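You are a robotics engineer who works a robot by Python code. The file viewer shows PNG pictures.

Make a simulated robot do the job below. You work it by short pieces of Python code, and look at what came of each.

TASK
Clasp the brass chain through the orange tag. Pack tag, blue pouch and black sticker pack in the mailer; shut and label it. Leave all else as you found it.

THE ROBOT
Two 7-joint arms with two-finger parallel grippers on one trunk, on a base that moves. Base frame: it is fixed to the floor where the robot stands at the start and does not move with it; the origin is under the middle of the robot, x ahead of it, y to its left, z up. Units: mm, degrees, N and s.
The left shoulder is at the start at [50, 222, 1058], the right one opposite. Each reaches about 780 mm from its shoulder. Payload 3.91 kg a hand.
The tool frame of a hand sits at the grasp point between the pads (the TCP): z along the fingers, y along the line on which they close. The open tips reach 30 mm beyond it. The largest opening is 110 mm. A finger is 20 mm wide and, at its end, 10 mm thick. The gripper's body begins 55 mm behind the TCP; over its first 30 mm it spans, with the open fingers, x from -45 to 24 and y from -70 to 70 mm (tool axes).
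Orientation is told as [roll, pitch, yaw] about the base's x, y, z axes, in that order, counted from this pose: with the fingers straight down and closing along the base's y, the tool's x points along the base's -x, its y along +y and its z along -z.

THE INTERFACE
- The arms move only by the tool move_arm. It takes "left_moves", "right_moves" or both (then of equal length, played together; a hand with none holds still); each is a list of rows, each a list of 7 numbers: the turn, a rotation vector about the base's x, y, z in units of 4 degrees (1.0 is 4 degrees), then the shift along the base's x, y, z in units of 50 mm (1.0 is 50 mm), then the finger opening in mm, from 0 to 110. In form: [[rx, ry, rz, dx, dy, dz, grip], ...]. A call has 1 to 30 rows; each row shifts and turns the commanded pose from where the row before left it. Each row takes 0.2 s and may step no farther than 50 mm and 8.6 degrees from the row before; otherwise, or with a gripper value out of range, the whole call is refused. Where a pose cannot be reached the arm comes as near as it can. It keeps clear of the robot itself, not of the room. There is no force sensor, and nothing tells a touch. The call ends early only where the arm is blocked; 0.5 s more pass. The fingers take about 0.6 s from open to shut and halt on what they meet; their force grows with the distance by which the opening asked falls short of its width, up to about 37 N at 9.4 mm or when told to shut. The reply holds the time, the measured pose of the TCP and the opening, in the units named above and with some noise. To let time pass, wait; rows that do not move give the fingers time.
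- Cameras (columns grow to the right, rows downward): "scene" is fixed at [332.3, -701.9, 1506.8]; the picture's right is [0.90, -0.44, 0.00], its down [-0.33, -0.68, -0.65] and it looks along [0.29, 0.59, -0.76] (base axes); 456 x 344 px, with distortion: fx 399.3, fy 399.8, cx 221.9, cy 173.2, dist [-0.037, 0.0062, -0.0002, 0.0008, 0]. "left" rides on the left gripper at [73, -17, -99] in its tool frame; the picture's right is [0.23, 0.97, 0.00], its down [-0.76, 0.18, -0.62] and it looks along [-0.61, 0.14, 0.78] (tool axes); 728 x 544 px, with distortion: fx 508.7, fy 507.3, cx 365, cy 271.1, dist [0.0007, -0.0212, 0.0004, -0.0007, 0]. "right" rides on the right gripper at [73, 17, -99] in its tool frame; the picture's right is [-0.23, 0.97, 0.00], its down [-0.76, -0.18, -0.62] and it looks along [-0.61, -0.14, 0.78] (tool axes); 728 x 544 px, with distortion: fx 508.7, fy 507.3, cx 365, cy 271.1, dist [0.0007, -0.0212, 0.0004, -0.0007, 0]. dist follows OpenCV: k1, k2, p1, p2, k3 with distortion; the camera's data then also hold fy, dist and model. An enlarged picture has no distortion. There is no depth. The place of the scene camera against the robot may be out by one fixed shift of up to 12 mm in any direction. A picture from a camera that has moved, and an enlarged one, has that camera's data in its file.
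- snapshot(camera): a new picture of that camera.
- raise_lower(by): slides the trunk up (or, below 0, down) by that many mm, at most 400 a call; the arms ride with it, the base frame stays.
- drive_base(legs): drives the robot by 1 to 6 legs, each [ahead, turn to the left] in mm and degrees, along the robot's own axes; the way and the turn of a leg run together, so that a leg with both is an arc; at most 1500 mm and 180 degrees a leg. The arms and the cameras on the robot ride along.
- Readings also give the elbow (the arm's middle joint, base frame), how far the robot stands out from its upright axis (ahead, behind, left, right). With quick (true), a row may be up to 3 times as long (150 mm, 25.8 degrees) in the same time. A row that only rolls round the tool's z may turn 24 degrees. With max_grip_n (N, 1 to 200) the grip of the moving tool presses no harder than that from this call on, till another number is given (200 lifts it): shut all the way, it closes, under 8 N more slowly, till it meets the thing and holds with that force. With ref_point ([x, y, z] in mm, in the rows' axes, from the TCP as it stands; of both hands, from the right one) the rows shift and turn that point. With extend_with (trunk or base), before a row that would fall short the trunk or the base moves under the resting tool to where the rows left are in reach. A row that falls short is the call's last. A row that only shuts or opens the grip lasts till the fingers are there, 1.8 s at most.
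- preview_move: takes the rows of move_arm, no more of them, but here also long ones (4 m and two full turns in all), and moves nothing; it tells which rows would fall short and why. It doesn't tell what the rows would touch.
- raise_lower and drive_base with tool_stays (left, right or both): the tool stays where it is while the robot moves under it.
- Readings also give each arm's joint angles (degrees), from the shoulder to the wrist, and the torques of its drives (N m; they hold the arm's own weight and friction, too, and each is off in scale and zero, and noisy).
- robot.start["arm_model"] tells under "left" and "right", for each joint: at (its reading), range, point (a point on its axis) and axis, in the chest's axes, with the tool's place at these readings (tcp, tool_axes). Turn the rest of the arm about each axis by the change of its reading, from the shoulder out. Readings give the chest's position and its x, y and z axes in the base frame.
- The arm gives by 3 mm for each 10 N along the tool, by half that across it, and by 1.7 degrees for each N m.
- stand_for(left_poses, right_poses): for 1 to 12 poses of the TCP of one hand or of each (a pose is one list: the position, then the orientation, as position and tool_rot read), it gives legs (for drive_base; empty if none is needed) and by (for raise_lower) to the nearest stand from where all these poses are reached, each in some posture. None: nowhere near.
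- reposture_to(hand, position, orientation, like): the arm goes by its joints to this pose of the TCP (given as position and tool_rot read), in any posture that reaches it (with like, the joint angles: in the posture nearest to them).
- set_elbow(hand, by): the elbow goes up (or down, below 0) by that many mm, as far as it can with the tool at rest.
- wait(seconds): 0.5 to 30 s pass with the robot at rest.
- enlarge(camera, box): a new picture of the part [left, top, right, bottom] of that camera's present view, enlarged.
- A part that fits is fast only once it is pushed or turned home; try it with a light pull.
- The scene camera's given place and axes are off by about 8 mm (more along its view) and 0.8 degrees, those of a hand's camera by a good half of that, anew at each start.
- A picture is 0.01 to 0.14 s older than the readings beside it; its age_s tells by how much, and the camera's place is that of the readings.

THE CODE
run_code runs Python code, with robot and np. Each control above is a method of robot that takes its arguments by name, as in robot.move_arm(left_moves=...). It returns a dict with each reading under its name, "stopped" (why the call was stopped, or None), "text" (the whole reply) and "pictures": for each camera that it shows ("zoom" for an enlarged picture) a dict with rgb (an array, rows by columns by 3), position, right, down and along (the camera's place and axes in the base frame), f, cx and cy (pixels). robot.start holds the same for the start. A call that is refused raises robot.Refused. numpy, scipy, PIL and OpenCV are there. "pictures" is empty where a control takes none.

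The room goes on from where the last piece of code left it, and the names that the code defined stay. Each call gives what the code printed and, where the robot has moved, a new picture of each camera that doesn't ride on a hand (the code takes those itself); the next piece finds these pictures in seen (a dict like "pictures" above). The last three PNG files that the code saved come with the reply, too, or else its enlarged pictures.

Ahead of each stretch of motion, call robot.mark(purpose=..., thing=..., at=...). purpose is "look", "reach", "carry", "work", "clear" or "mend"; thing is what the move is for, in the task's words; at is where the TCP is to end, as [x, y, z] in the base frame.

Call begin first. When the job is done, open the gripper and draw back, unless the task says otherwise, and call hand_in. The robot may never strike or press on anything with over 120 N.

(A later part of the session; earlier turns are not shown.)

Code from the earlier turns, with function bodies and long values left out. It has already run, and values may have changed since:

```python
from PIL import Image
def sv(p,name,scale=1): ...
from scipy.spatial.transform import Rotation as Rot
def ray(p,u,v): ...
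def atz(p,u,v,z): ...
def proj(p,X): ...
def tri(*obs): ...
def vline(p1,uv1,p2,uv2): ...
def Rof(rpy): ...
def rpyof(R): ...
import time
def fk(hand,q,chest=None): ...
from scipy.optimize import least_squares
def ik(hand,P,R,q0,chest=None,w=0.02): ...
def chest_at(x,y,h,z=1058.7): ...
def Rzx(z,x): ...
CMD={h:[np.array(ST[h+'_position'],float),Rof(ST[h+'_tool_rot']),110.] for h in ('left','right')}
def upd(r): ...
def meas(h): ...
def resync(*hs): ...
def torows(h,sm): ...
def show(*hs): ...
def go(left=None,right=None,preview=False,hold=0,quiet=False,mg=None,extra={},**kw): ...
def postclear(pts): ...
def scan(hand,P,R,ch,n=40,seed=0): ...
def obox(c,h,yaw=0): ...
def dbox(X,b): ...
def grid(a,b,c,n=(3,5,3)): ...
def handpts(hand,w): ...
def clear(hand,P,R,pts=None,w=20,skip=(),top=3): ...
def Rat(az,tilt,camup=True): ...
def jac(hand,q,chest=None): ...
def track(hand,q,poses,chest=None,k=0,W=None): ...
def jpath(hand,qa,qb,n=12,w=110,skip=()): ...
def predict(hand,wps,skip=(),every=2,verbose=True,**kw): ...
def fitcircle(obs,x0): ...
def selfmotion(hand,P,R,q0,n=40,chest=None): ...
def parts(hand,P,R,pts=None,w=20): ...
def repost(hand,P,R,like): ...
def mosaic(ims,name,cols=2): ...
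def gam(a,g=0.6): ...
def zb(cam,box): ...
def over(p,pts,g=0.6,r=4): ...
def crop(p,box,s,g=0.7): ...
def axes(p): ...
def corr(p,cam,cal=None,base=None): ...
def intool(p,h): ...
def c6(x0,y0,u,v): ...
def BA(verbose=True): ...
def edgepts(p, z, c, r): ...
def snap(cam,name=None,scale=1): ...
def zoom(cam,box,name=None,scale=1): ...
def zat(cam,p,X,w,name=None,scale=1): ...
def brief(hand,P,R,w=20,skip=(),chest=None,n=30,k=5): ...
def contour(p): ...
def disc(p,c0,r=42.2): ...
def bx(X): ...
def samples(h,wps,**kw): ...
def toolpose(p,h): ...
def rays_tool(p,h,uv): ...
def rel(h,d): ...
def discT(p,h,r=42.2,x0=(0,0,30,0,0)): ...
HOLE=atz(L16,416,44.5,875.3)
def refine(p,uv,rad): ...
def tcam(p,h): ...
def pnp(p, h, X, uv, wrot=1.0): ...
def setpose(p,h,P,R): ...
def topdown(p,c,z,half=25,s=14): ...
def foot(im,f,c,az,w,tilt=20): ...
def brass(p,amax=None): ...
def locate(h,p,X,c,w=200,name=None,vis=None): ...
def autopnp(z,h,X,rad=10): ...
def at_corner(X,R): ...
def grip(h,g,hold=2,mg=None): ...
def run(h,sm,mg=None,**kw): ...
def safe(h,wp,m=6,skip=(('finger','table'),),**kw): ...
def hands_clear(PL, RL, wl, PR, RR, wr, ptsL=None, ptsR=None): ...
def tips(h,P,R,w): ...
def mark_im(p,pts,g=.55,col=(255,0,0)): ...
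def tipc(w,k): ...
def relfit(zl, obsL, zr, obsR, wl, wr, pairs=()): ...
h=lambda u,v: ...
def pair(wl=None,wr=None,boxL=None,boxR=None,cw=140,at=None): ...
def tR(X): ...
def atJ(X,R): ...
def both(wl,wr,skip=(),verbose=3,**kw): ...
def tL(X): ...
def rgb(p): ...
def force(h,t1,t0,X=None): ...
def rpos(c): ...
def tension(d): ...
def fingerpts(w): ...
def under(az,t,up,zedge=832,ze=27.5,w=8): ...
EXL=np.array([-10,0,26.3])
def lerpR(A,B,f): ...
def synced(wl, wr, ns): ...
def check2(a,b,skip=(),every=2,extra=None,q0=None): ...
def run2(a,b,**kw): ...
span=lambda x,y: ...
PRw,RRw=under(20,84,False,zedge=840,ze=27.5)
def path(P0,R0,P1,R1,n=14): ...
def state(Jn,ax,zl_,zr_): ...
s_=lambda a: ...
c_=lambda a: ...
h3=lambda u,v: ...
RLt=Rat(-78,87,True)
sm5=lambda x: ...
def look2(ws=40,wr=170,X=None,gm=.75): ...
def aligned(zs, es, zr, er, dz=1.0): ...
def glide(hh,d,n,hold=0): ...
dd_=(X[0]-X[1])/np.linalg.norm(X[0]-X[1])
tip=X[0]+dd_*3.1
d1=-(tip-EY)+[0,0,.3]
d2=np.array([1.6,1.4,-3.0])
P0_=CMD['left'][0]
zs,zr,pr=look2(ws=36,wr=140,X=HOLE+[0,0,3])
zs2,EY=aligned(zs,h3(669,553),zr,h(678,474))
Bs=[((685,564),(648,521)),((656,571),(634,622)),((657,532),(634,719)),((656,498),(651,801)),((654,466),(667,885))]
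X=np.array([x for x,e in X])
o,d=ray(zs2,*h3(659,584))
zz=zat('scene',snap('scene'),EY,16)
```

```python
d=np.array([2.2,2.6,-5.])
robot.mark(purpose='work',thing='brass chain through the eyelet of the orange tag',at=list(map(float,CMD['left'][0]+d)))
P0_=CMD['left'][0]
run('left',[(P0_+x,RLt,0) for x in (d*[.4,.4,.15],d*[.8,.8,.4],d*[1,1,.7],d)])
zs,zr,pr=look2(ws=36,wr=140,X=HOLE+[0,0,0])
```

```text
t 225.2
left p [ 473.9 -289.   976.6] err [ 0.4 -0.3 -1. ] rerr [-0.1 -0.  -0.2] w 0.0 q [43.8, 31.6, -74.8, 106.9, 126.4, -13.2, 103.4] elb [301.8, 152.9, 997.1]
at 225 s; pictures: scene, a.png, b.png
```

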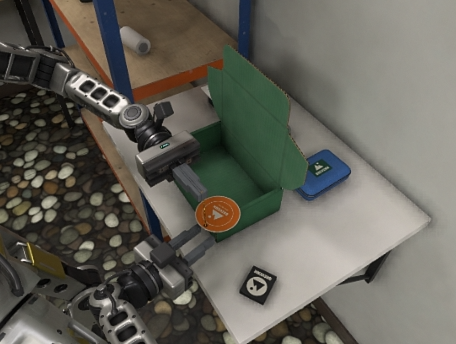

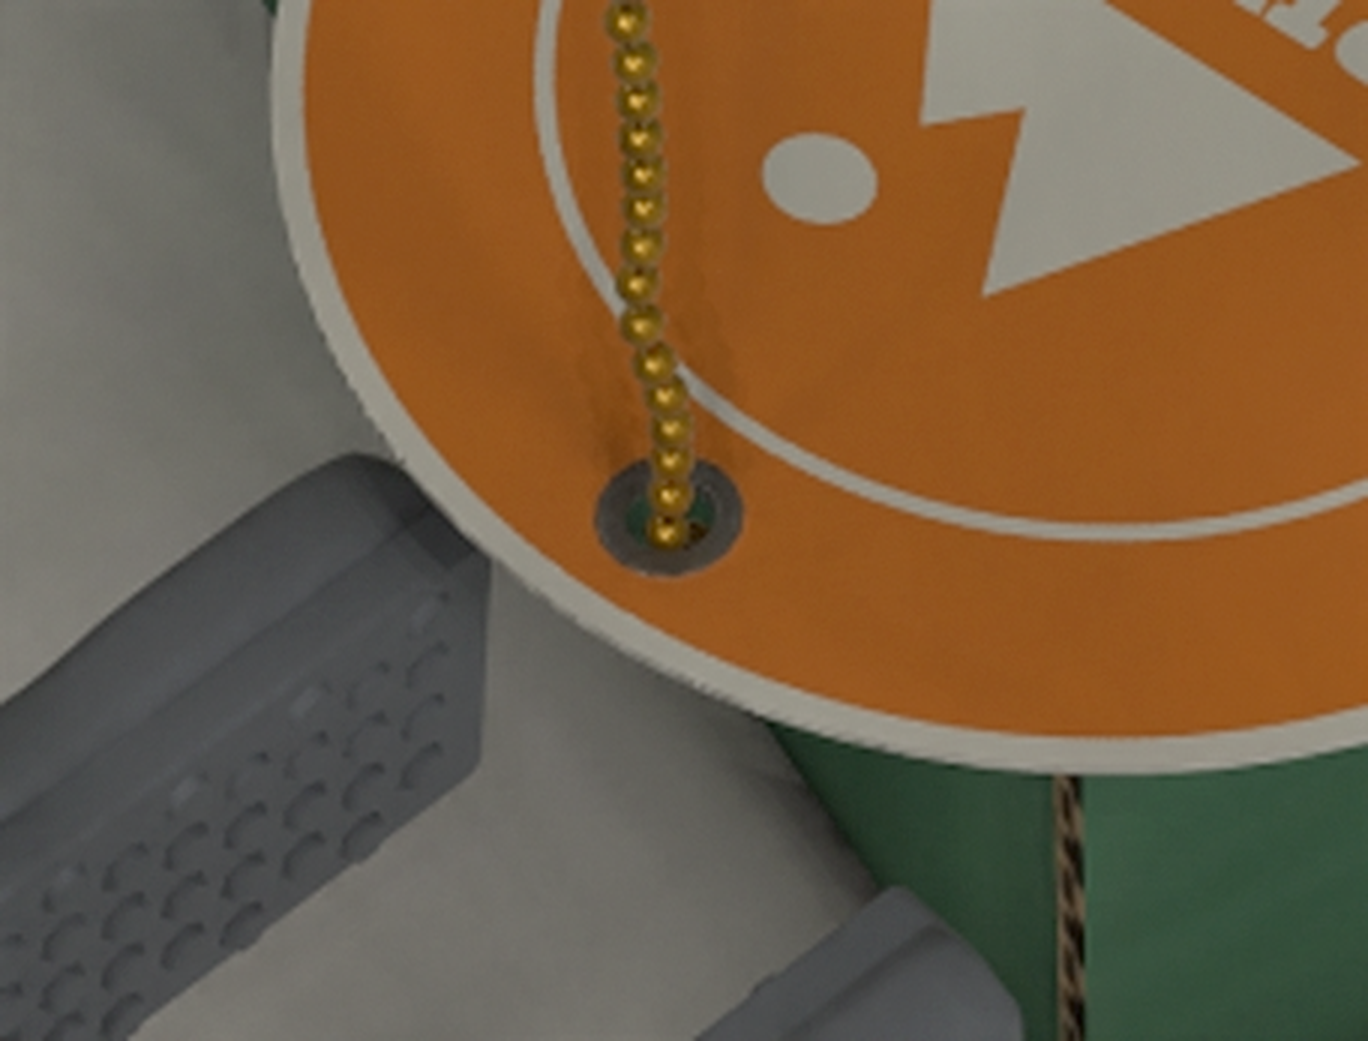

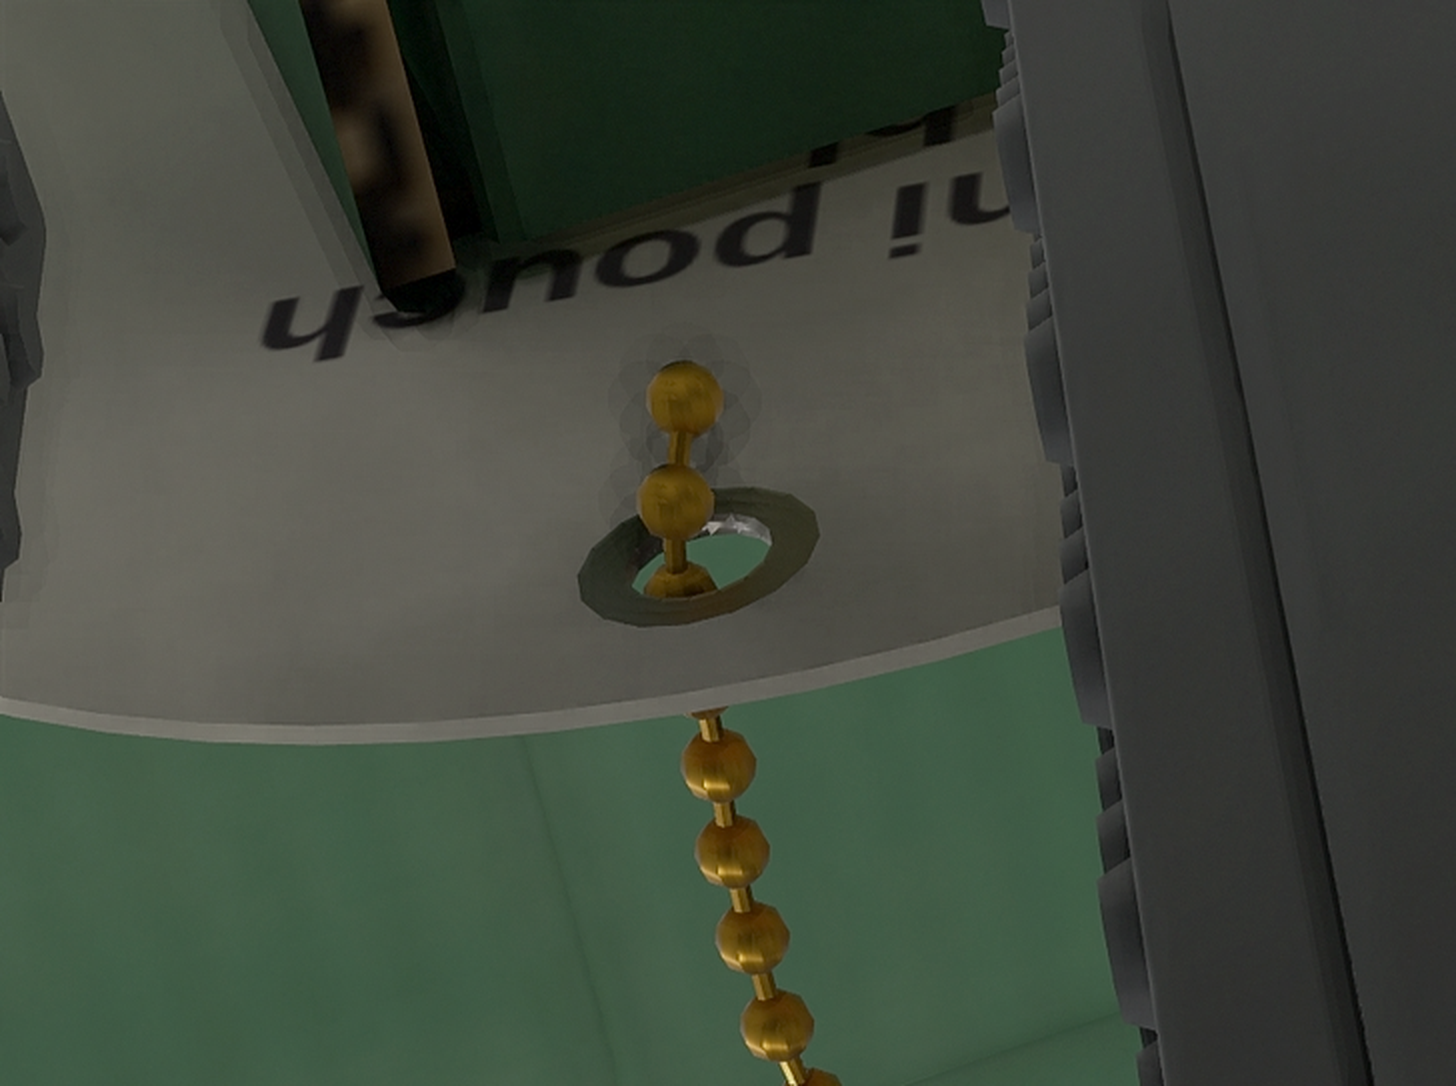

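```python
d=np.array([0,0.3,-31.])
robot.mark(purpose='work',thing='brass chain through the eyelet of the orange tag',at=list(map(float,CMD['left'][0]+d)))
glide('left',d,8)
time.sleep(.5)
zs,zr,pr=look2(ws=44,wr=190,X=HOLE+[0,0,-19])
```

```text
t 227.2
left p [ 474.9 -287.7  947.2] err [1.4 0.7 0.6] rerr [-0.2 -0.1 -0.2] w 0.0 q [36.8, 29.6, -70.2, 102.6, 126.9, -17.8, 96.8] elb [283.2, 143.8, 974.7]
at 228 s; pictures: scene, a.png, b.png
```

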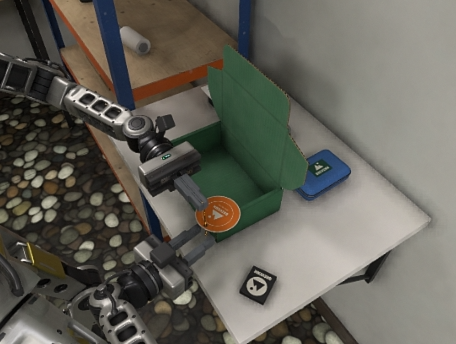

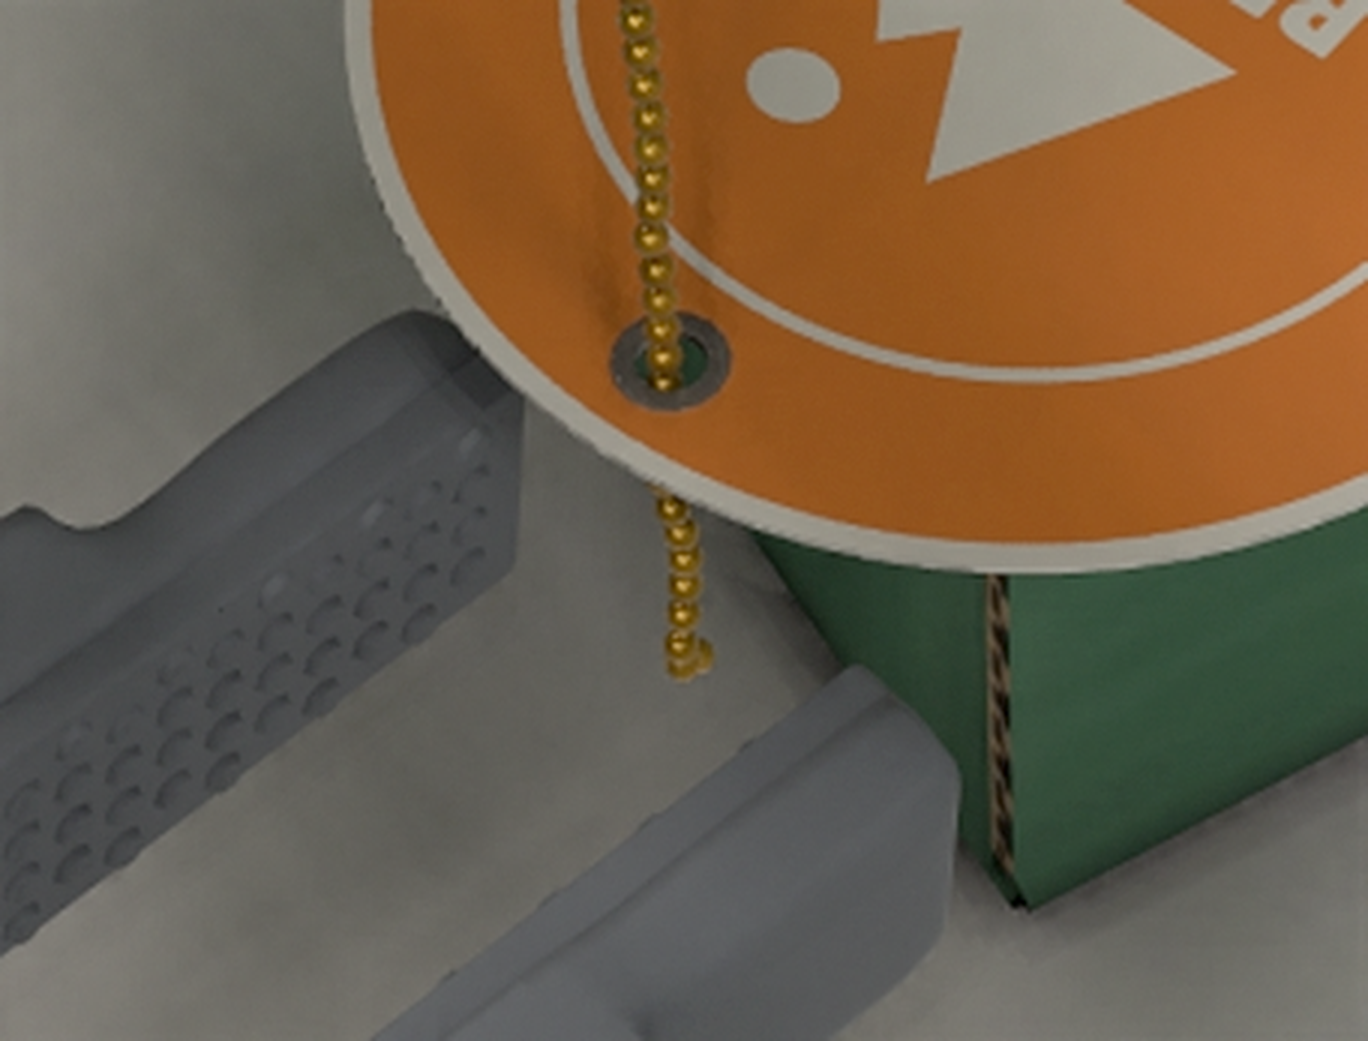

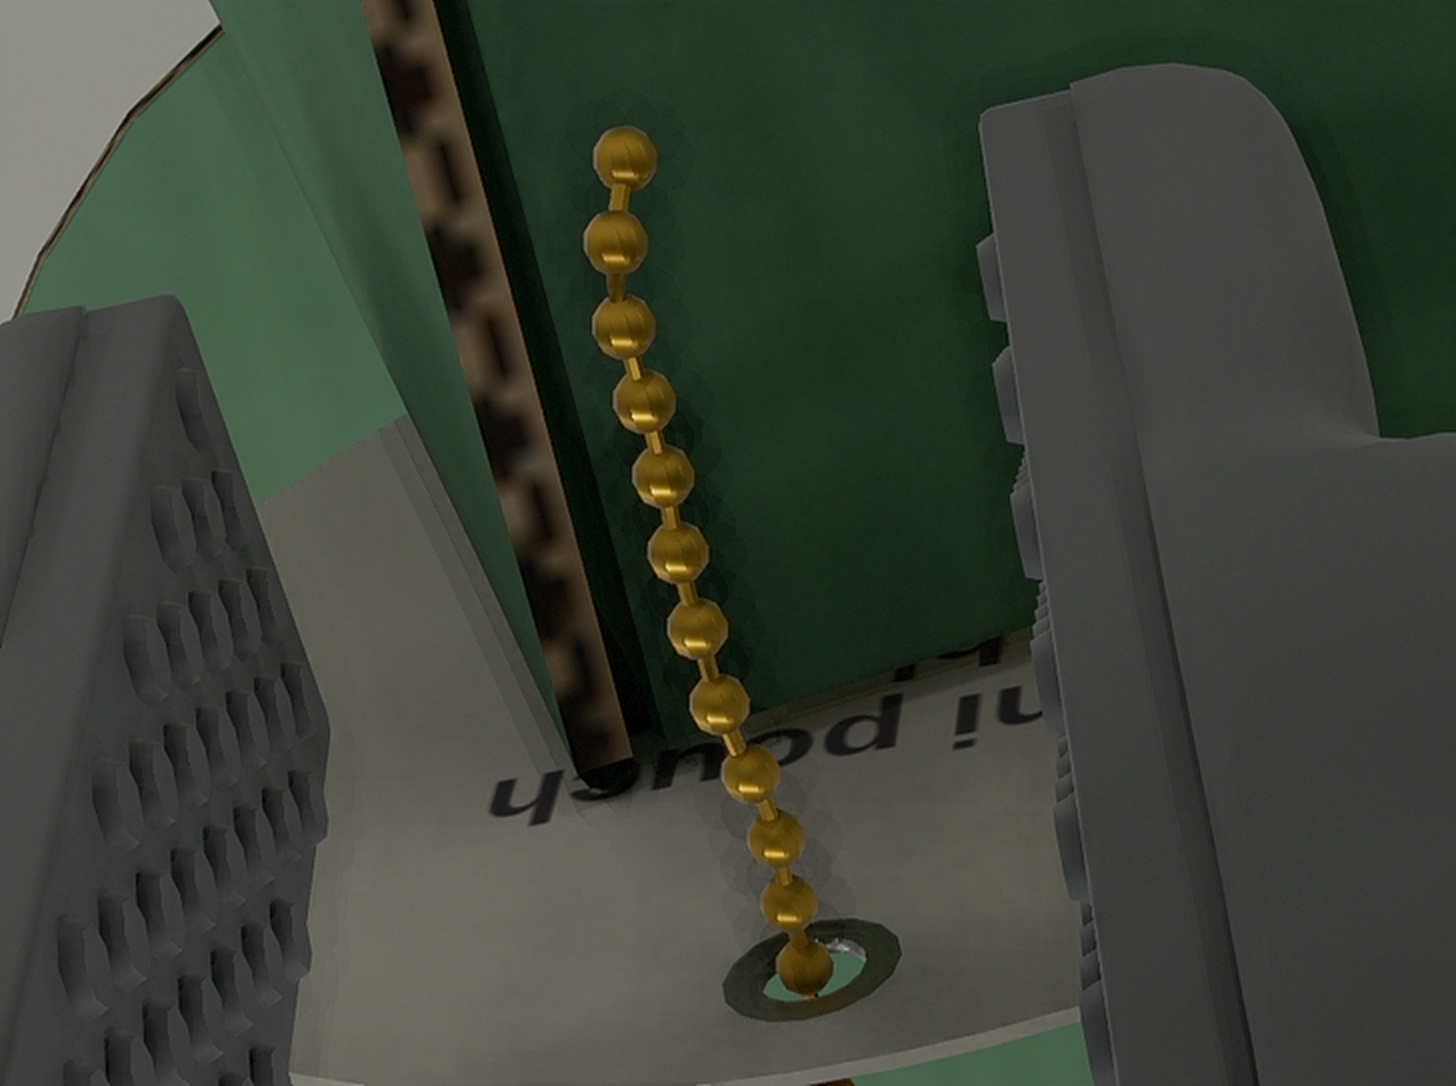

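```python
TR=toolpose(zr,'right');wR=28.1
qr_=setpose(zr,'right',*TR)
print('right cam own corners',[ (k,np.round(proj(qr_,TR[0]+TR[1]@tipc(wR,k))*2+.5)) for k in ((1,1),(1,-1),(-1,-1))])
obsS={(1,1):h3(515,572),(-1,-1):h3(855,662)}
Bs=[((698,656),(625,158)),((681,665),(615,242)),((681,645),(624,327)),((682,614),(644,402)),((684,586),(663,477)),((684,560),(678,553)),((680,535),(697,628)),((672,509),(719,705))]
def fsc(x):
    z=dict(zs);z['position']=np.array(zs['position'])+x;r=[]
    for k,uv in obsS.items(): r+=list((proj(z,TR[0]+TR[1]@tipc(wR,k))-uv)/6)
    for a,b in Bs: r.append(tri((z,*h3(*a)),(qr_,*h(*b)))[1][0]*2)
    return np.r_[r,x/20]
s=least_squares(fsc,np.zeros(3));print(s.x,np.round(s.fun,2))
z=dict(zs);z['position']=np.array(zs['position'])+s.x
X=np.array([tri((z,*h3(*a)),(qr_,*h(*b)))[0] for a,b in Bs])
for x in X: print(tR(x),x)
print(np.linalg.norm(np.diff(X,axis=0),axis=1))
ey=tri((z,*h3(671,360)),(qr_,*h(812,970)));print(tR(ey[0]),ey)
```

```text
right cam own corners [((1, 1), array([981., 109.])), ((1, -1), array([173., 289.])), ((-1, -1), array([327., 727.]))]
[ 0.4 -1.7  1.2] [-0.1 -0.1  0.1  0.2  0.1  0.   0.   0.1  0.   0.   0.   0.   0.  -0.1
  0.1]
[ 9.2  1.8 33.7] [ 486.2 -309.3  840.7]
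[ 7.2  1.  31.3] [ 484.4 -310.8  843. ]
[ 4.1  0.5 30.7] [ 484.3 -311.3  846.1]
[ 0.9  0.6 30.6] [ 484.6 -311.2  849.3]
[-2.2  0.5 30.5] [ 484.8 -311.2  852.4]
[-5.4  0.3 30.1] [ 484.8 -311.4  855.6]
[-8.4  0.3 29.6] [ 484.6 -311.5  858.7]
[-11.6   0.5  28.8] [ 484.2 -311.5  861.9]
[3.3 3.2 3.2 3.2 3.2 3.1 3.2]
[-25.2   1.4  29. ] (array([ 485.4, -310.1,  875.5]), array([0.2, 0.2]))
at 228 s; pictures: none, as the robot has not moved
```

```python
Pg_=rel('right',[-1.0,0.6,4.0]);P0_=CMD['right'][0]
robot.mark(purpose='reach',thing='brass chain ball end',at=list(map(float,Pg_)))
run('right',[(P0_+(Pg_-P0_)*.5,RRw,18),(Pg_,RRw,8),(Pg_,RRw,8),(Pg_,RRw,0),(Pg_,RRw,0),(Pg_,RRw,0)])
zs,zr,pr=look2(ws=70,wr=150,X=HOLE+[0,0,-27])
```

```text
t 229.1
right p [ 459.  -319.4  855.8] err [ 0.2 -1.2  1.8] rerr [ 0.  0. -0.] w 0.0 q [41.2, 46.2, -112.8, 117.5, -62.9, -78.1, 114.8] elb [313.1, -636.3, 1013.9]
at 229 s; pictures: scene, a.png, b.png
```

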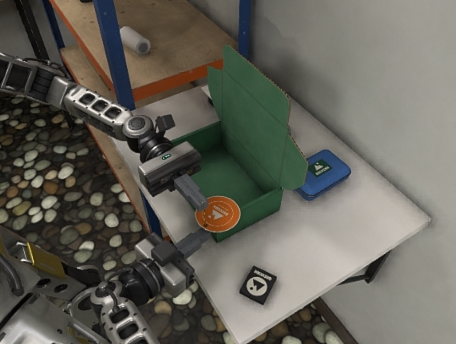

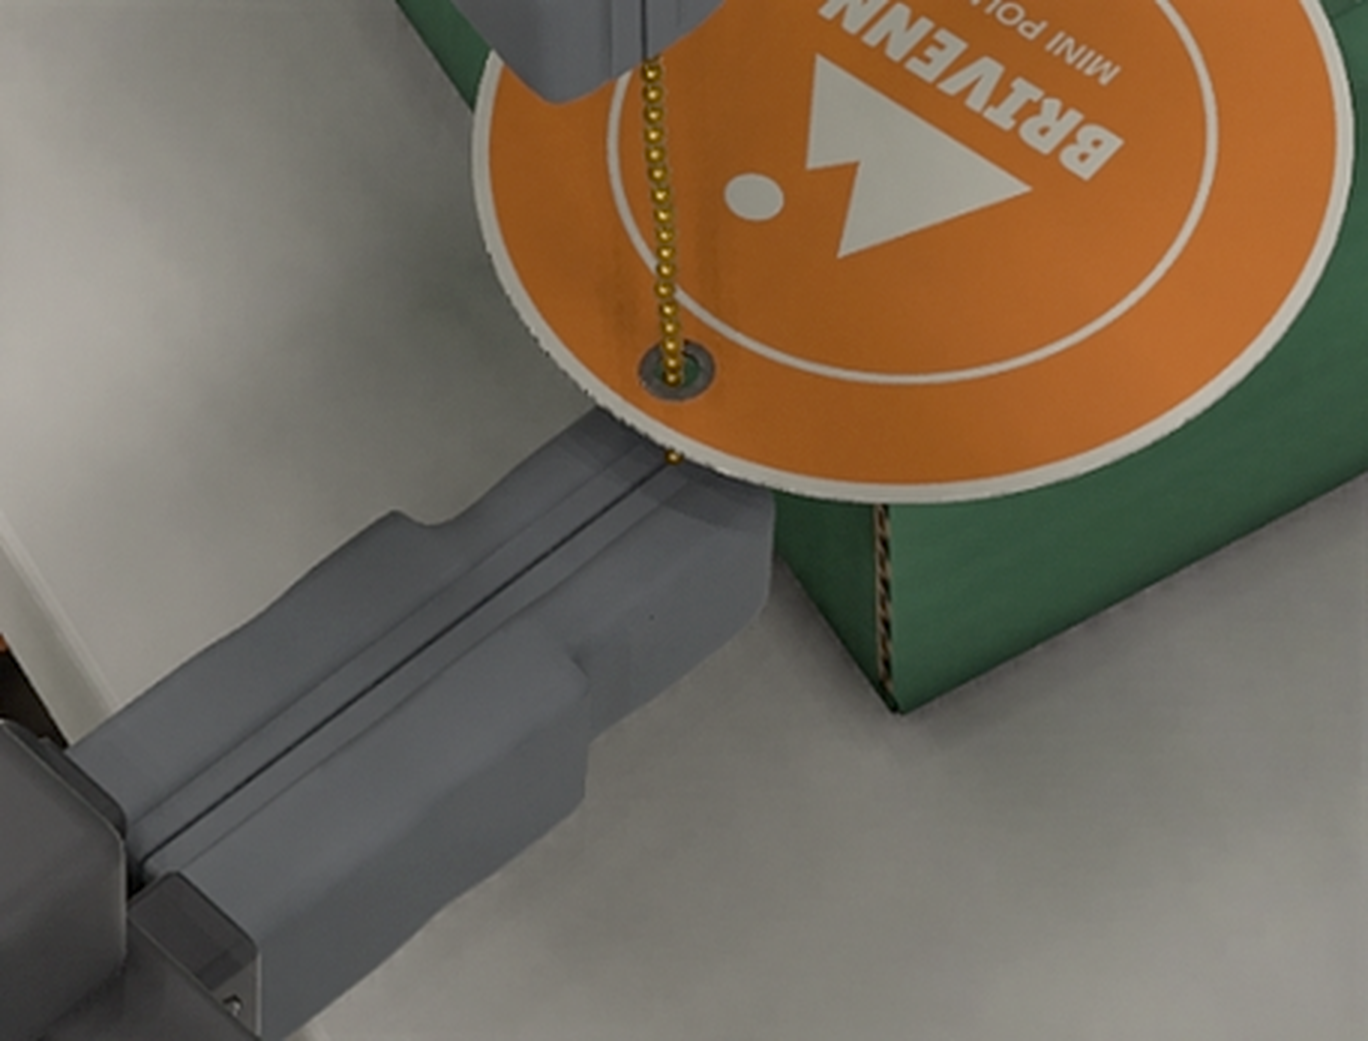

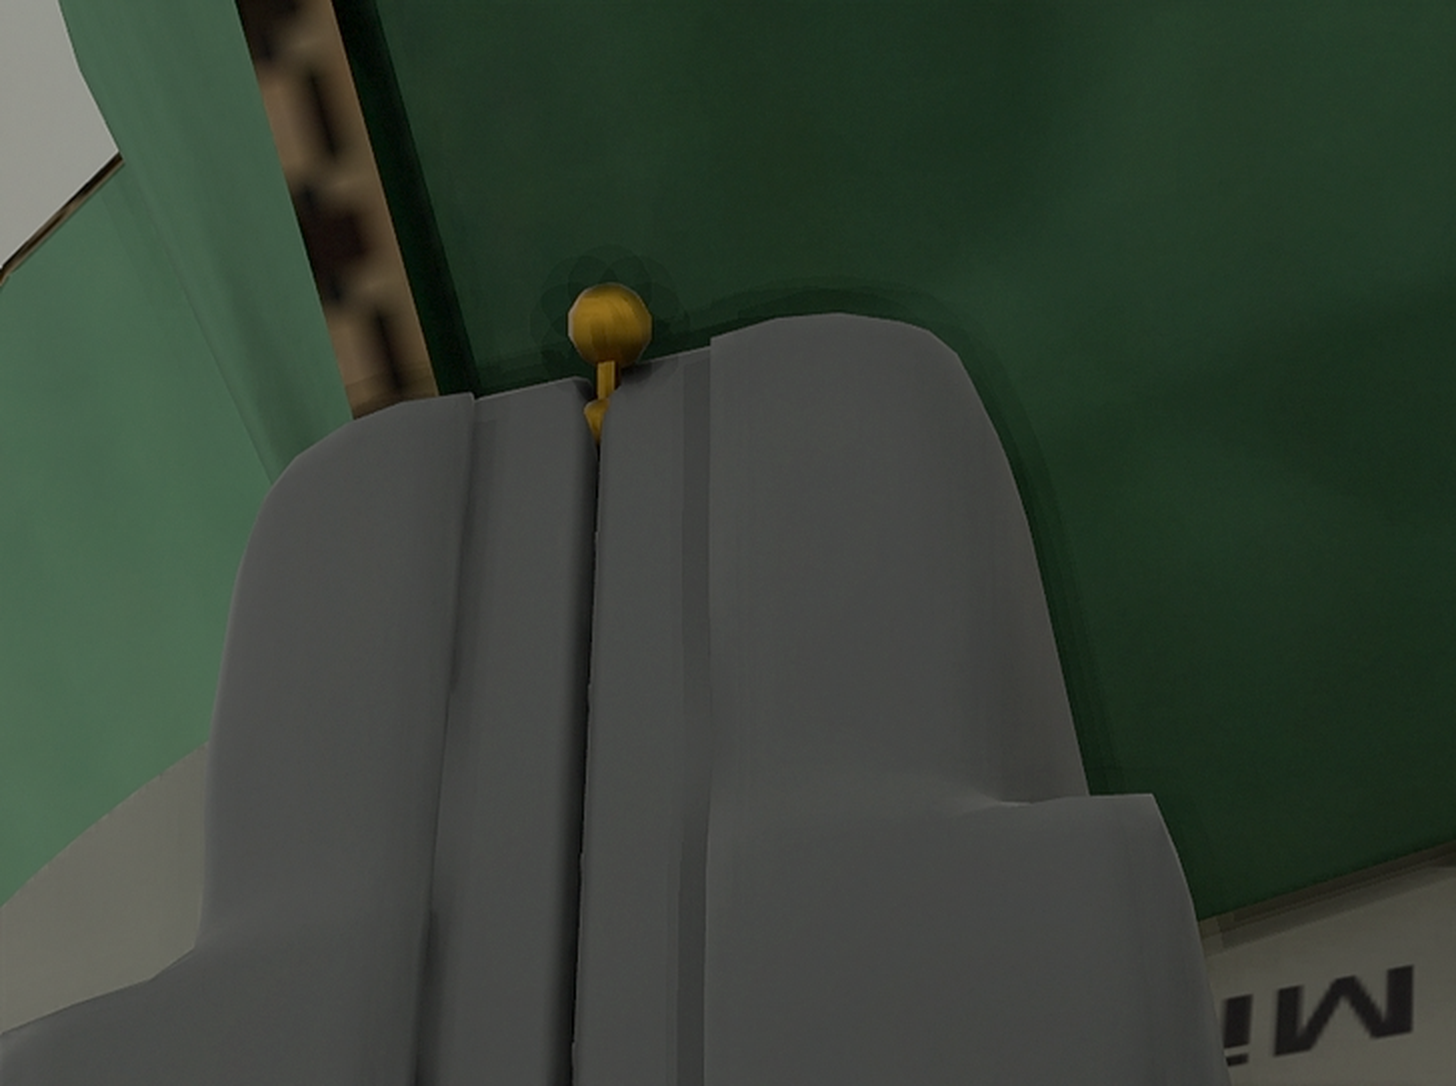

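```python
TR=toolpose(zr,'right');qr_=setpose(zr,'right',*TR)
o,d=ray(qr_,*h(610,324));o=tR(o);d=d@TR[1]
for y in(0,.4,.8,1.2): print('ball 35 if y=',y,o+d*(y-o[1])/d[1])
EXR=np.array([-10,0,25.3]);MO=np.array([11.3,1.1,26.3]);TIPR=np.array([13,1.2,33.2])
def Lroll(roll,az=-78,t=88): return Rat(az,t,True)@Rot.from_euler('z',-roll,degrees=True).as_matrix()
print(Lroll(55)[:,0])
atL=lambda E,R:np.array(E,float)-R@EXL
atR=lambda E,R:np.array(E,float)-R@EXR
Jc=np.array([528,-232,1003.]);RLf=Lroll(54);RRf=Rat(12,2,False)
Ax=-(RRf@np.array([.68,0,.73]));print('axis',Ax,'sleeve',RLf@np.array([.98,.19,0]))
PLf=Jc-RLf@MO;PRf=Jc+Ax*9-RRf@TIPR
print('exits',PLf+RLf@EXL,PRf+RRf@EXR)
RLs=[RLt,Lroll(3),Lroll(14),Lroll(38),RLf];RRs=[Rat(19,84,False),Rat(17,82,False),Rat(14,62,False),Rat(12,24,False),RRf]
ELs=[(497,-297,941),(507,-278,966),(514,-252,988),(513,-235,990)]
ERs=[(477,-317,893),(487,-311,936),(516,-293,983),(548,-258,1014)]
wl=[(atL(E,R),R,0) for E,R in zip(ELs,RLs)]+[(PLf,RLf,0)]
wr=[(atR(E,R),R,0) for E,R in zip(ERs,RRs)]+[(PRf,RRf,0)]
a3,b3=synced(wl,wr,(5,5,6,6,5))
check2(a3,b3,skip=('tag',),extra=span,every=1)
print(robot.preview_move(left_moves=torows('left',a3),right_moves=torows('right',b3))['text'])
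```

```text
ball 35 if y= 0 [ 8.6  0.  35.2]
ball 35 if y= 0.4 [10.   0.4 32.3]
ball 35 if y= 0.8 [11.3  0.8 29.3]
ball 35 if y= 1.2 [12.6  1.2 26.4]
[0.8 0.2 0.6]
axis [0.6 0.1 0.8] sleeve [0.7 0.1 0.7]
exits [ 511.7 -235.   989.6] [ 556.2 -227.2 1018.5]
0 [ 37.  30. -70. 102. 127. -18.  97.] [  41.   46. -113.  118.  -63.  -78.  114.] (20, 'body', 'box') (16, 'finger', 'box') (26.4, 'rbody', 'lbody') miss 0.0 span 71
1 [ 37.  30. -69. 102. 127. -19.  97.] [  41.   47. -113.  119.  -62.  -79.  113.] (20, 'body', 'box') (17, 'finger', 'box') (32.3, 'rbody', 'lbody') miss 0.0 span 66
2 [ 37.  30. -69. 102. 128. -19.  97.] [  42.   48. -113.  121.  -62.  -79.  113.] (21, 'body', 'box') (19, 'finger', 'box') (38.4, 'rbody', 'lbody') miss 0.0 span 61
3 [ 37.  30. -68. 101. 128. -20.  96.] [  42.   48. -113.  123.  -62.  -79.  112.] (22, 'body', 'box') (23, 'finger', 'box') (44.7, 'rbody', 'lbody') miss 0.0 span 58
4 [ 37.  31. -68. 101. 129. -21.  96.] [  42.   49. -112.  124.  -61.  -80.  111.] (24, 'body', 'box') (24, 'finger', 'box') (50.4, 'ltipA', 'rtipA') miss 0.0 span 56
5 [ 38.  31. -67. 101. 129. -22.  97.] [  43.   49. -112.  126.  -60.  -80.  109.] (27, 'body', 'box') (24, 'finger', 'box') (46.8, 'ltipA', 'rtipA') miss 0.0 span 54
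6 [ 38.  32. -67. 101. 130. -22.  98.] [  44.   50. -111.  128.  -58.  -80.  108.] (31, 'body', 'box') (25, 'finger', 'box') (43.6, 'ltipA', 'rtipA') miss 0.0 span 52
7 [ 38.  32. -66. 102. 130. -22.  98.] [  45.   50. -111.  130.  -56.  -81.  106.] (36, 'body', 'box') (29, 'finger', 'box') (40.7, 'ltipA', 'rtipA') miss 0.0 span 51
8 [ 39.  33. -66. 102. 131. -23.  99.] [  45.   50. -110.  131.  -54.  -81.  104.] (40, 'body', 'box') (35, 'finger', 'box') (38.1, 'ltipA', 'rtipA') miss 0.0 span 50
9 [ 39.  33. -66. 102. 132. -23. 100.] [  46.   50. -109.  133.  -52.  -82.  102.] (45, 'body', 'box') (42, 'finger', 'box') (35.3, 'ltipA', 'rtipA') miss 0.0 span 48
10 [ 40.  34. -66. 103. 133. -23. 102.] [  48.   50. -107.  136.  -45.  -82.   99.] (48, 'body', 'box') (49, 'finger', 'box') (32.6, 'ltipA', 'rtipA') miss 0.0 span 46
11 [ 41.  35. -66. 103. 133. -24. 104.] [  50.   49. -104.  138.  -37.  -83.   96.] (51, 'body', 'box') (56, 'finger', 'box') (29.8, 'ltipA', 'rtipA') miss 0.0 span 43
12 [ 41.  36. -66. 103. 134. -24. 105.] [  53.   49. -102.  140.  -29.  -84.   93.] (54, 'body', 'box') (64, 'finger', 'box') (26.3, 'ltipA', 'rfing') miss 0.0 span 42
13 [ 42.  37. -66. 104. 135. -24. 107.] [ 55.  48. -99. 142. -20. -86.  91.] (57, 'body', 'box') (73, 'finger', 'box') (22.4, 'ltipA', 'rfing') miss 0.0 span 41
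14 [ 43.  37. -66. 104. 136. -24. 109.] [ 58.  46. -96. 142. -11. -87.  88.] (61, 'body', 'box') (81, 'finger', 'box') (19.9, 'ltipA', 'rfing') miss 0.0 span 41
15 [ 43.  38. -66. 104. 137. -25. 111.] [ 61.  45. -92. 142.  -1. -89.  87.] (63, 'body', 'box') (89, 'finger', 'box') (17.7, 'ltipA', 'rfing') miss 0.0 span 40
16 [ 44.  39. -66. 104. 139. -25. 114.] [ 64.  43. -87. 141.  13. -91.  84.] (61, 'body', 'box') (95, 'finger', 'box') (14.8, 'ltipA', 'rfing') miss 0.0 span 38
17 [ 44.  39. -67. 104. 141. -25. 117.] [ 68.  40. -82. 138.  26. -92.  82.] (57, 'body', 'box') (101, 'finger', 'box') (12.5, 'rfing', 'ltipA') miss 0.0 span 38
18 [ 44.  40. -67. 104. 142. -25. 120.] [ 71.  38. -78. 134.  37. -94.  79.] (54, 'body', 'box') (107, 'finger', 'box') (10.5, 'ltipA', 'rfing') miss 0.0 span 39
19 [ 45.  41. -68. 104. 144. -25. 123.] [ 73.  35. -75. 128.  47. -96.  77.] (51, 'body', 'box') (110, 'finger', 'lid') (8.5, 'ltipA', 'rfing') miss 0.0 span 42
20 [ 45.  41. -68. 104. 146. -25. 125.] [ 75.  32. -73. 122.  56. -98.  74.] (49, 'body', 'box') (105, 'finger', 'lid') (6.6, 'ltipA', 'rfing') miss 0.0 span 45
21 [ 46.  41. -69. 104. 147. -25. 128.] [  77.   29.  -71.  116.   63. -100.   72.] (46, 'body', 'box') (98, 'body', 'lid') (7.4, 'ltipA', 'rfing') miss 0.0 span 47
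22 [ 46.  42. -69. 104. 148. -25. 130.] [  78.   26.  -70.  111.   67. -101.   70.] (44, 'cam', 'lid') (87, 'body', 'lid') (7.0, 'ltipB', 'rtipA') miss 0.0 span 48
23 [ 47.  42. -70. 104. 149. -25. 133.] [  79.   24.  -70.  106.   71. -103.   68.] (41, 'cam', 'lid') (77, 'body', 'lid') (5.7, 'rtipA', 'ltipB') miss 0.0 span 48
24 [ 47.  42. -71. 104. 150. -25. 135.] [  79.   21.  -69.  100.   75. -105.   66.] (38, 'cam', 'lid') (67, 'body', 'lid') (9.1, 'rtipA', 'ltipA') miss 0.0 span 50
25 [ 48.  42. -71. 104. 152. -25. 138.] [  80.   18.  -69.   94.   78. -107.   64.] (36, 'cam', 'lid') (58, 'body', 'lid') (12.6, 'ltipA', 'rtipA') miss 0.0 span 52
26 [ 48.  42. -72. 103. 152. -25. 139.] [  81.   17.  -69.   92.   79. -107.   63.] (35, 'cam', 'lid') (54, 'body', 'lid') (14.1, 'lfing', 'rtipA') miss 0.0 span 54
every row is in reach
at 229 s; pictures: scene
```

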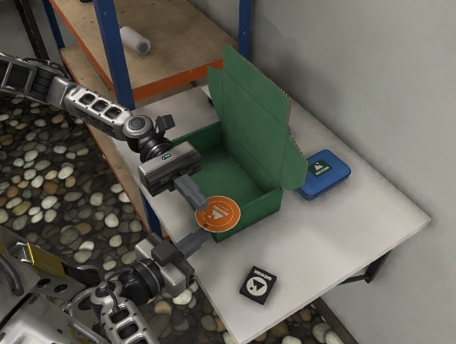

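```python
ERs=[(477,-317,893),(487,-312,936),(518,-299,983),(551,-266,1018)]
wr=[(atR(E,R),R,0) for E,R in zip(ERs,RRs)]+[(PRf,RRf,0)]
a3,b3=synced(wl[:3],wr[:3],(5,5,7))
check2(a3,b3,skip=('tag',),extra=span,every=3)
t_=robot.preview_move(left_moves=torows('left',a3),right_moves=torows('right',b3))['text'];print(t_);assert 'short' not in t_
robot.mark(purpose='carry',thing='orange tag on the brass chain',at=list(map(float,wr[2][0])))
run2(a3,b3)
time.sleep(1)
ps=snap('scene');zs=zat('scene',ps,[515,-275,945],130,'a.png',2);pr=snap('right','b.png');pl=snap('left','c.png')
```

```text
0 [ 37.  30. -70. 102. 127. -18.  97.] [  41.   46. -113.  118.  -63.  -78.  114.] (20, 'body', 'box') (16, 'finger', 'box') (26.4, 'rbody', 'lbody') miss 0.0 span 71
3 [ 37.  30. -68. 101. 128. -20.  96.] [  42.   48. -113.  123.  -62.  -79.  112.] (22, 'body', 'box') (23, 'finger', 'box') (45.3, 'lbody', 'rbody') miss 0.0 span 58
6 [ 38.  32. -67. 101. 130. -22.  98.] [  44.   50. -111.  128.  -58.  -80.  107.] (32, 'body', 'box') (26, 'finger', 'box') (43.2, 'ltipA', 'rtipA') miss 0.0 span 52
9 [ 39.  34. -66. 102. 132. -23. 100.] [  47.   50. -109.  134.  -51.  -82.  102.] (45, 'body', 'box') (44, 'finger', 'box') (35.4, 'ltipA', 'rtipA') miss 0.0 span 49
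12 [ 41.  36. -66. 103. 134. -24. 105.] [  53.   50. -102.  140.  -30.  -83.   94.] (54, 'body', 'box') (63, 'finger', 'box') (28.5, 'ltipA', 'rfing') miss 0.0 span 45
15 [ 43.  38. -66. 104. 137. -25. 110.] [ 60.  47. -94. 143.  -7. -87.  88.] (62, 'body', 'box') (85, 'finger', 'box') (24.3, 'ltipA', 'rfing') miss 0.0 span 47
16 [ 43.  38. -66. 104. 137. -25. 110.] [ 61.  47. -93. 143.  -3. -88.  87.] (63, 'body', 'box') (88, 'finger', 'box') (24.8, 'ltipA', 'rfing') miss 0.0 span 47
every row is in reach
t 233.0
left p [ 511.8 -225.3  999.5] err [0.8 0.8 0.9] rerr [ 0.2 -0.1 -0.1] w 0.0 q [42.7, 38.0, -65.2, 104.1, 136.3, -25.0, 111.1] elb [287.1, 179.0, 1015.1]
right p [ 492.1 -306.8  986.3] err [ 0.3 -1.3  0.3] rerr [ 0.3 -0.1 -0.2] w 0.0 q [61.6, 47.2, -94.3, 143.0, -3.8, -87.4, 88.3] elb [366.2, -635.1, 1083.7]
at 235 s; pictures: scene, a.png, b.png, c.png
```

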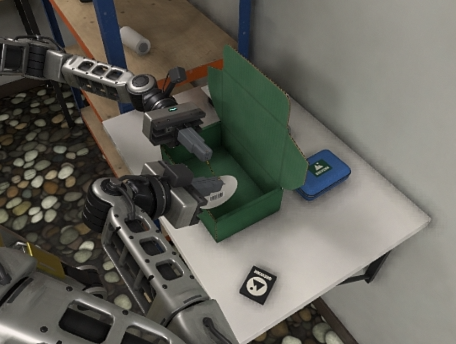

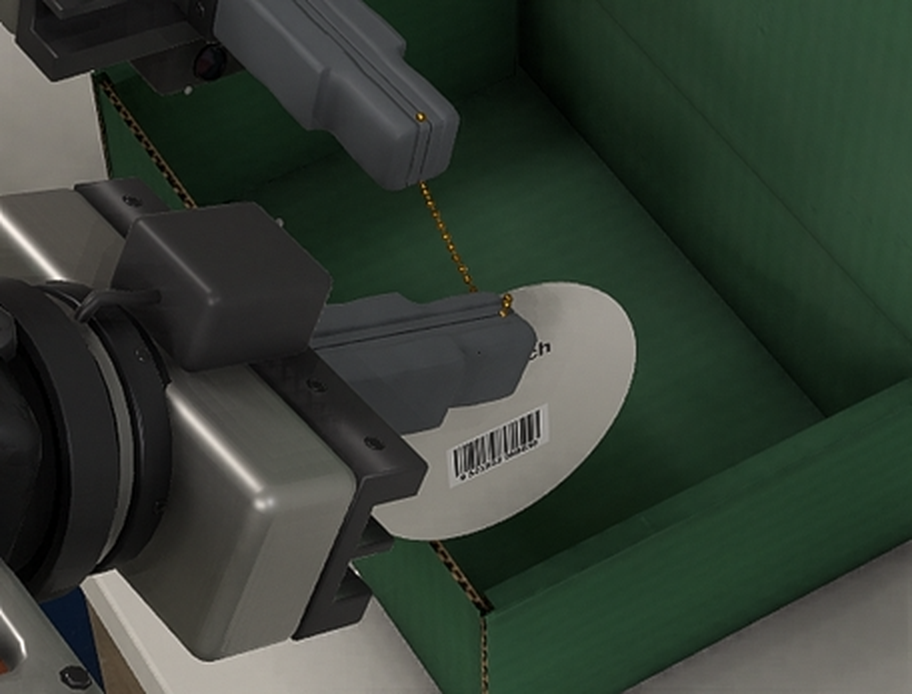

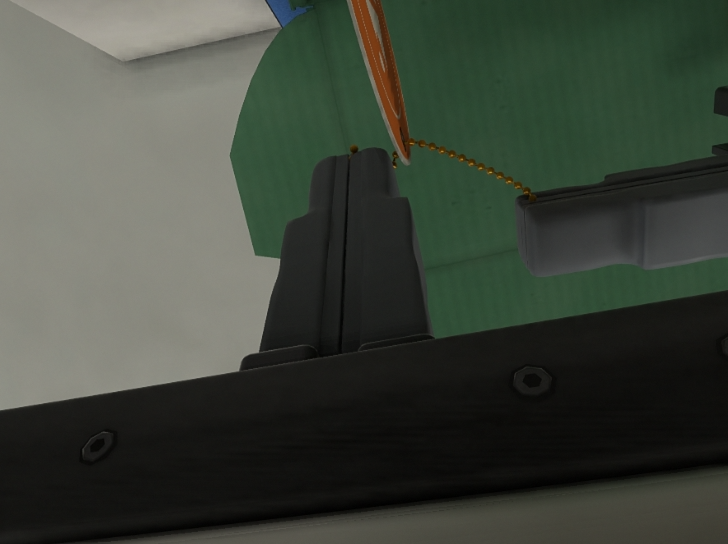

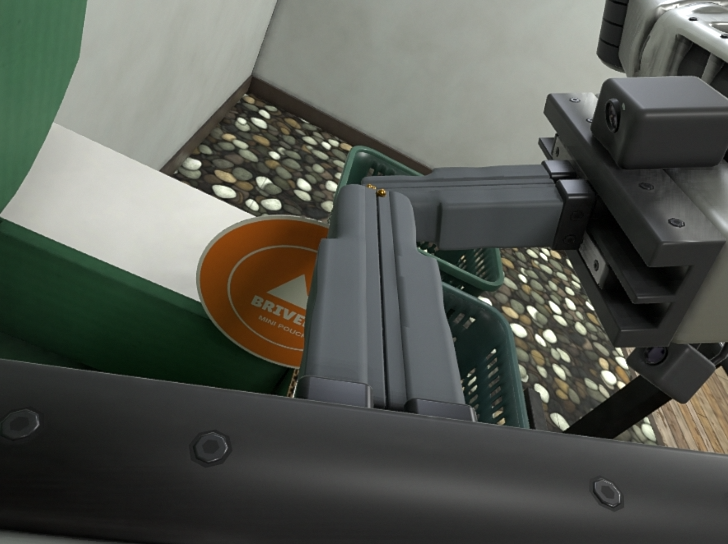

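```python
a3,b3=synced(wl[3:],wr[3:],(8,6))
check2(a3,b3,skip=('tag',),extra=span,every=2)
t_=robot.preview_move(left_moves=torows('left',a3),right_moves=torows('right',b3))['text'];print(t_);assert 'short' not in t_
robot.mark(purpose='work',thing='brass chain clasp',at=list(map(float,PRf)))
run2(a3,b3)
time.sleep(1.5)
zl,zr=pair(at=Jc+Ax*4,cw=170)
ps=snap('scene');zs=zat('scene',ps,Jc+[0,0,-25],90,'c.png',2)
```

```text
0 [ 43.  38. -65. 104. 137. -25. 112.] [ 64.  46. -92. 143.   3. -88.  87.] (63, 'body', 'box') (91, 'finger', 'box') (23.3, 'rfing', 'ltipA') miss 0.0 span 46
2 [ 44.  39. -66. 104. 140. -25. 117.] [ 69.  43. -85. 139.  25. -90.  83.] (57, 'body', 'box') (101, 'finger', 'box') (19.9, 'ltipA', 'rfing') miss 0.0 span 45
4 [ 44.  40. -67. 104. 142. -25. 121.] [ 74.  39. -79. 132.  43. -92.  79.] (53, 'body', 'box') (111, 'finger', 'lid') (17.3, 'ltipA', 'rfing') miss 0.0 span 48
6 [ 45.  41. -68. 104. 145. -26. 126.] [ 78.  34. -75. 123.  58. -95.  74.] (49, 'body', 'box') (103, 'finger', 'lid') (15.4, 'ltipA', 'rfing') miss 0.0 span 53
8 [ 46.  41. -69. 104. 147. -26. 130.] [ 80.  29. -73. 113.  68. -99.  70.] (45, 'body', 'box') (90, 'body', 'lid') (14.5, 'ltipA', 'rfing') miss 0.0 span 54
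10 [ 47.  42. -70. 104. 149. -25. 134.] [  81.   24.  -72.  104.   74. -101.   67.] (40, 'cam', 'lid') (73, 'body', 'lid') (8.8, 'ltipA', 'rtipA') miss 0.0 span 51
12 [ 47.  42. -71. 103. 151. -25. 138.] [  82.   19.  -72.   94.   80. -105.   64.] (36, 'cam', 'lid') (57, 'body', 'lid') (13.1, 'rtipA', 'ltipA') miss 0.0 span 53
13 [ 48.  42. -71. 103. 151. -25. 139.] [  83.   18.  -72.   92.   81. -105.   63.] (35, 'cam', 'lid') (54, 'body', 'lid') (14.1, 'lfing', 'rtipA') miss 0.0 span 54
every row is in reach
t 241.0
left p [ 514.7 -208.2  996.7] err [ 0.5 -0.4  0.3] rerr [ 0.2 -0.3  0. ] w 0.0 q [44.6, 40.9, -67.5, 103.1, 145.5, -26.4, 143.2] elb [285.9, 192.4, 1025.9]
right p [ 544.9 -229.6 1044.3] err [-0.7 -0.1  0.9] rerr [ 0.3 -0.3  0. ] w 0.0 q [85.5, 19.1, -75.7, 92.0, 84.1, -101.9, 64.0] elb [451.9, -498.7, 1168.9]
at 245 s; pictures: scene, a.png, b.png, c.png
```

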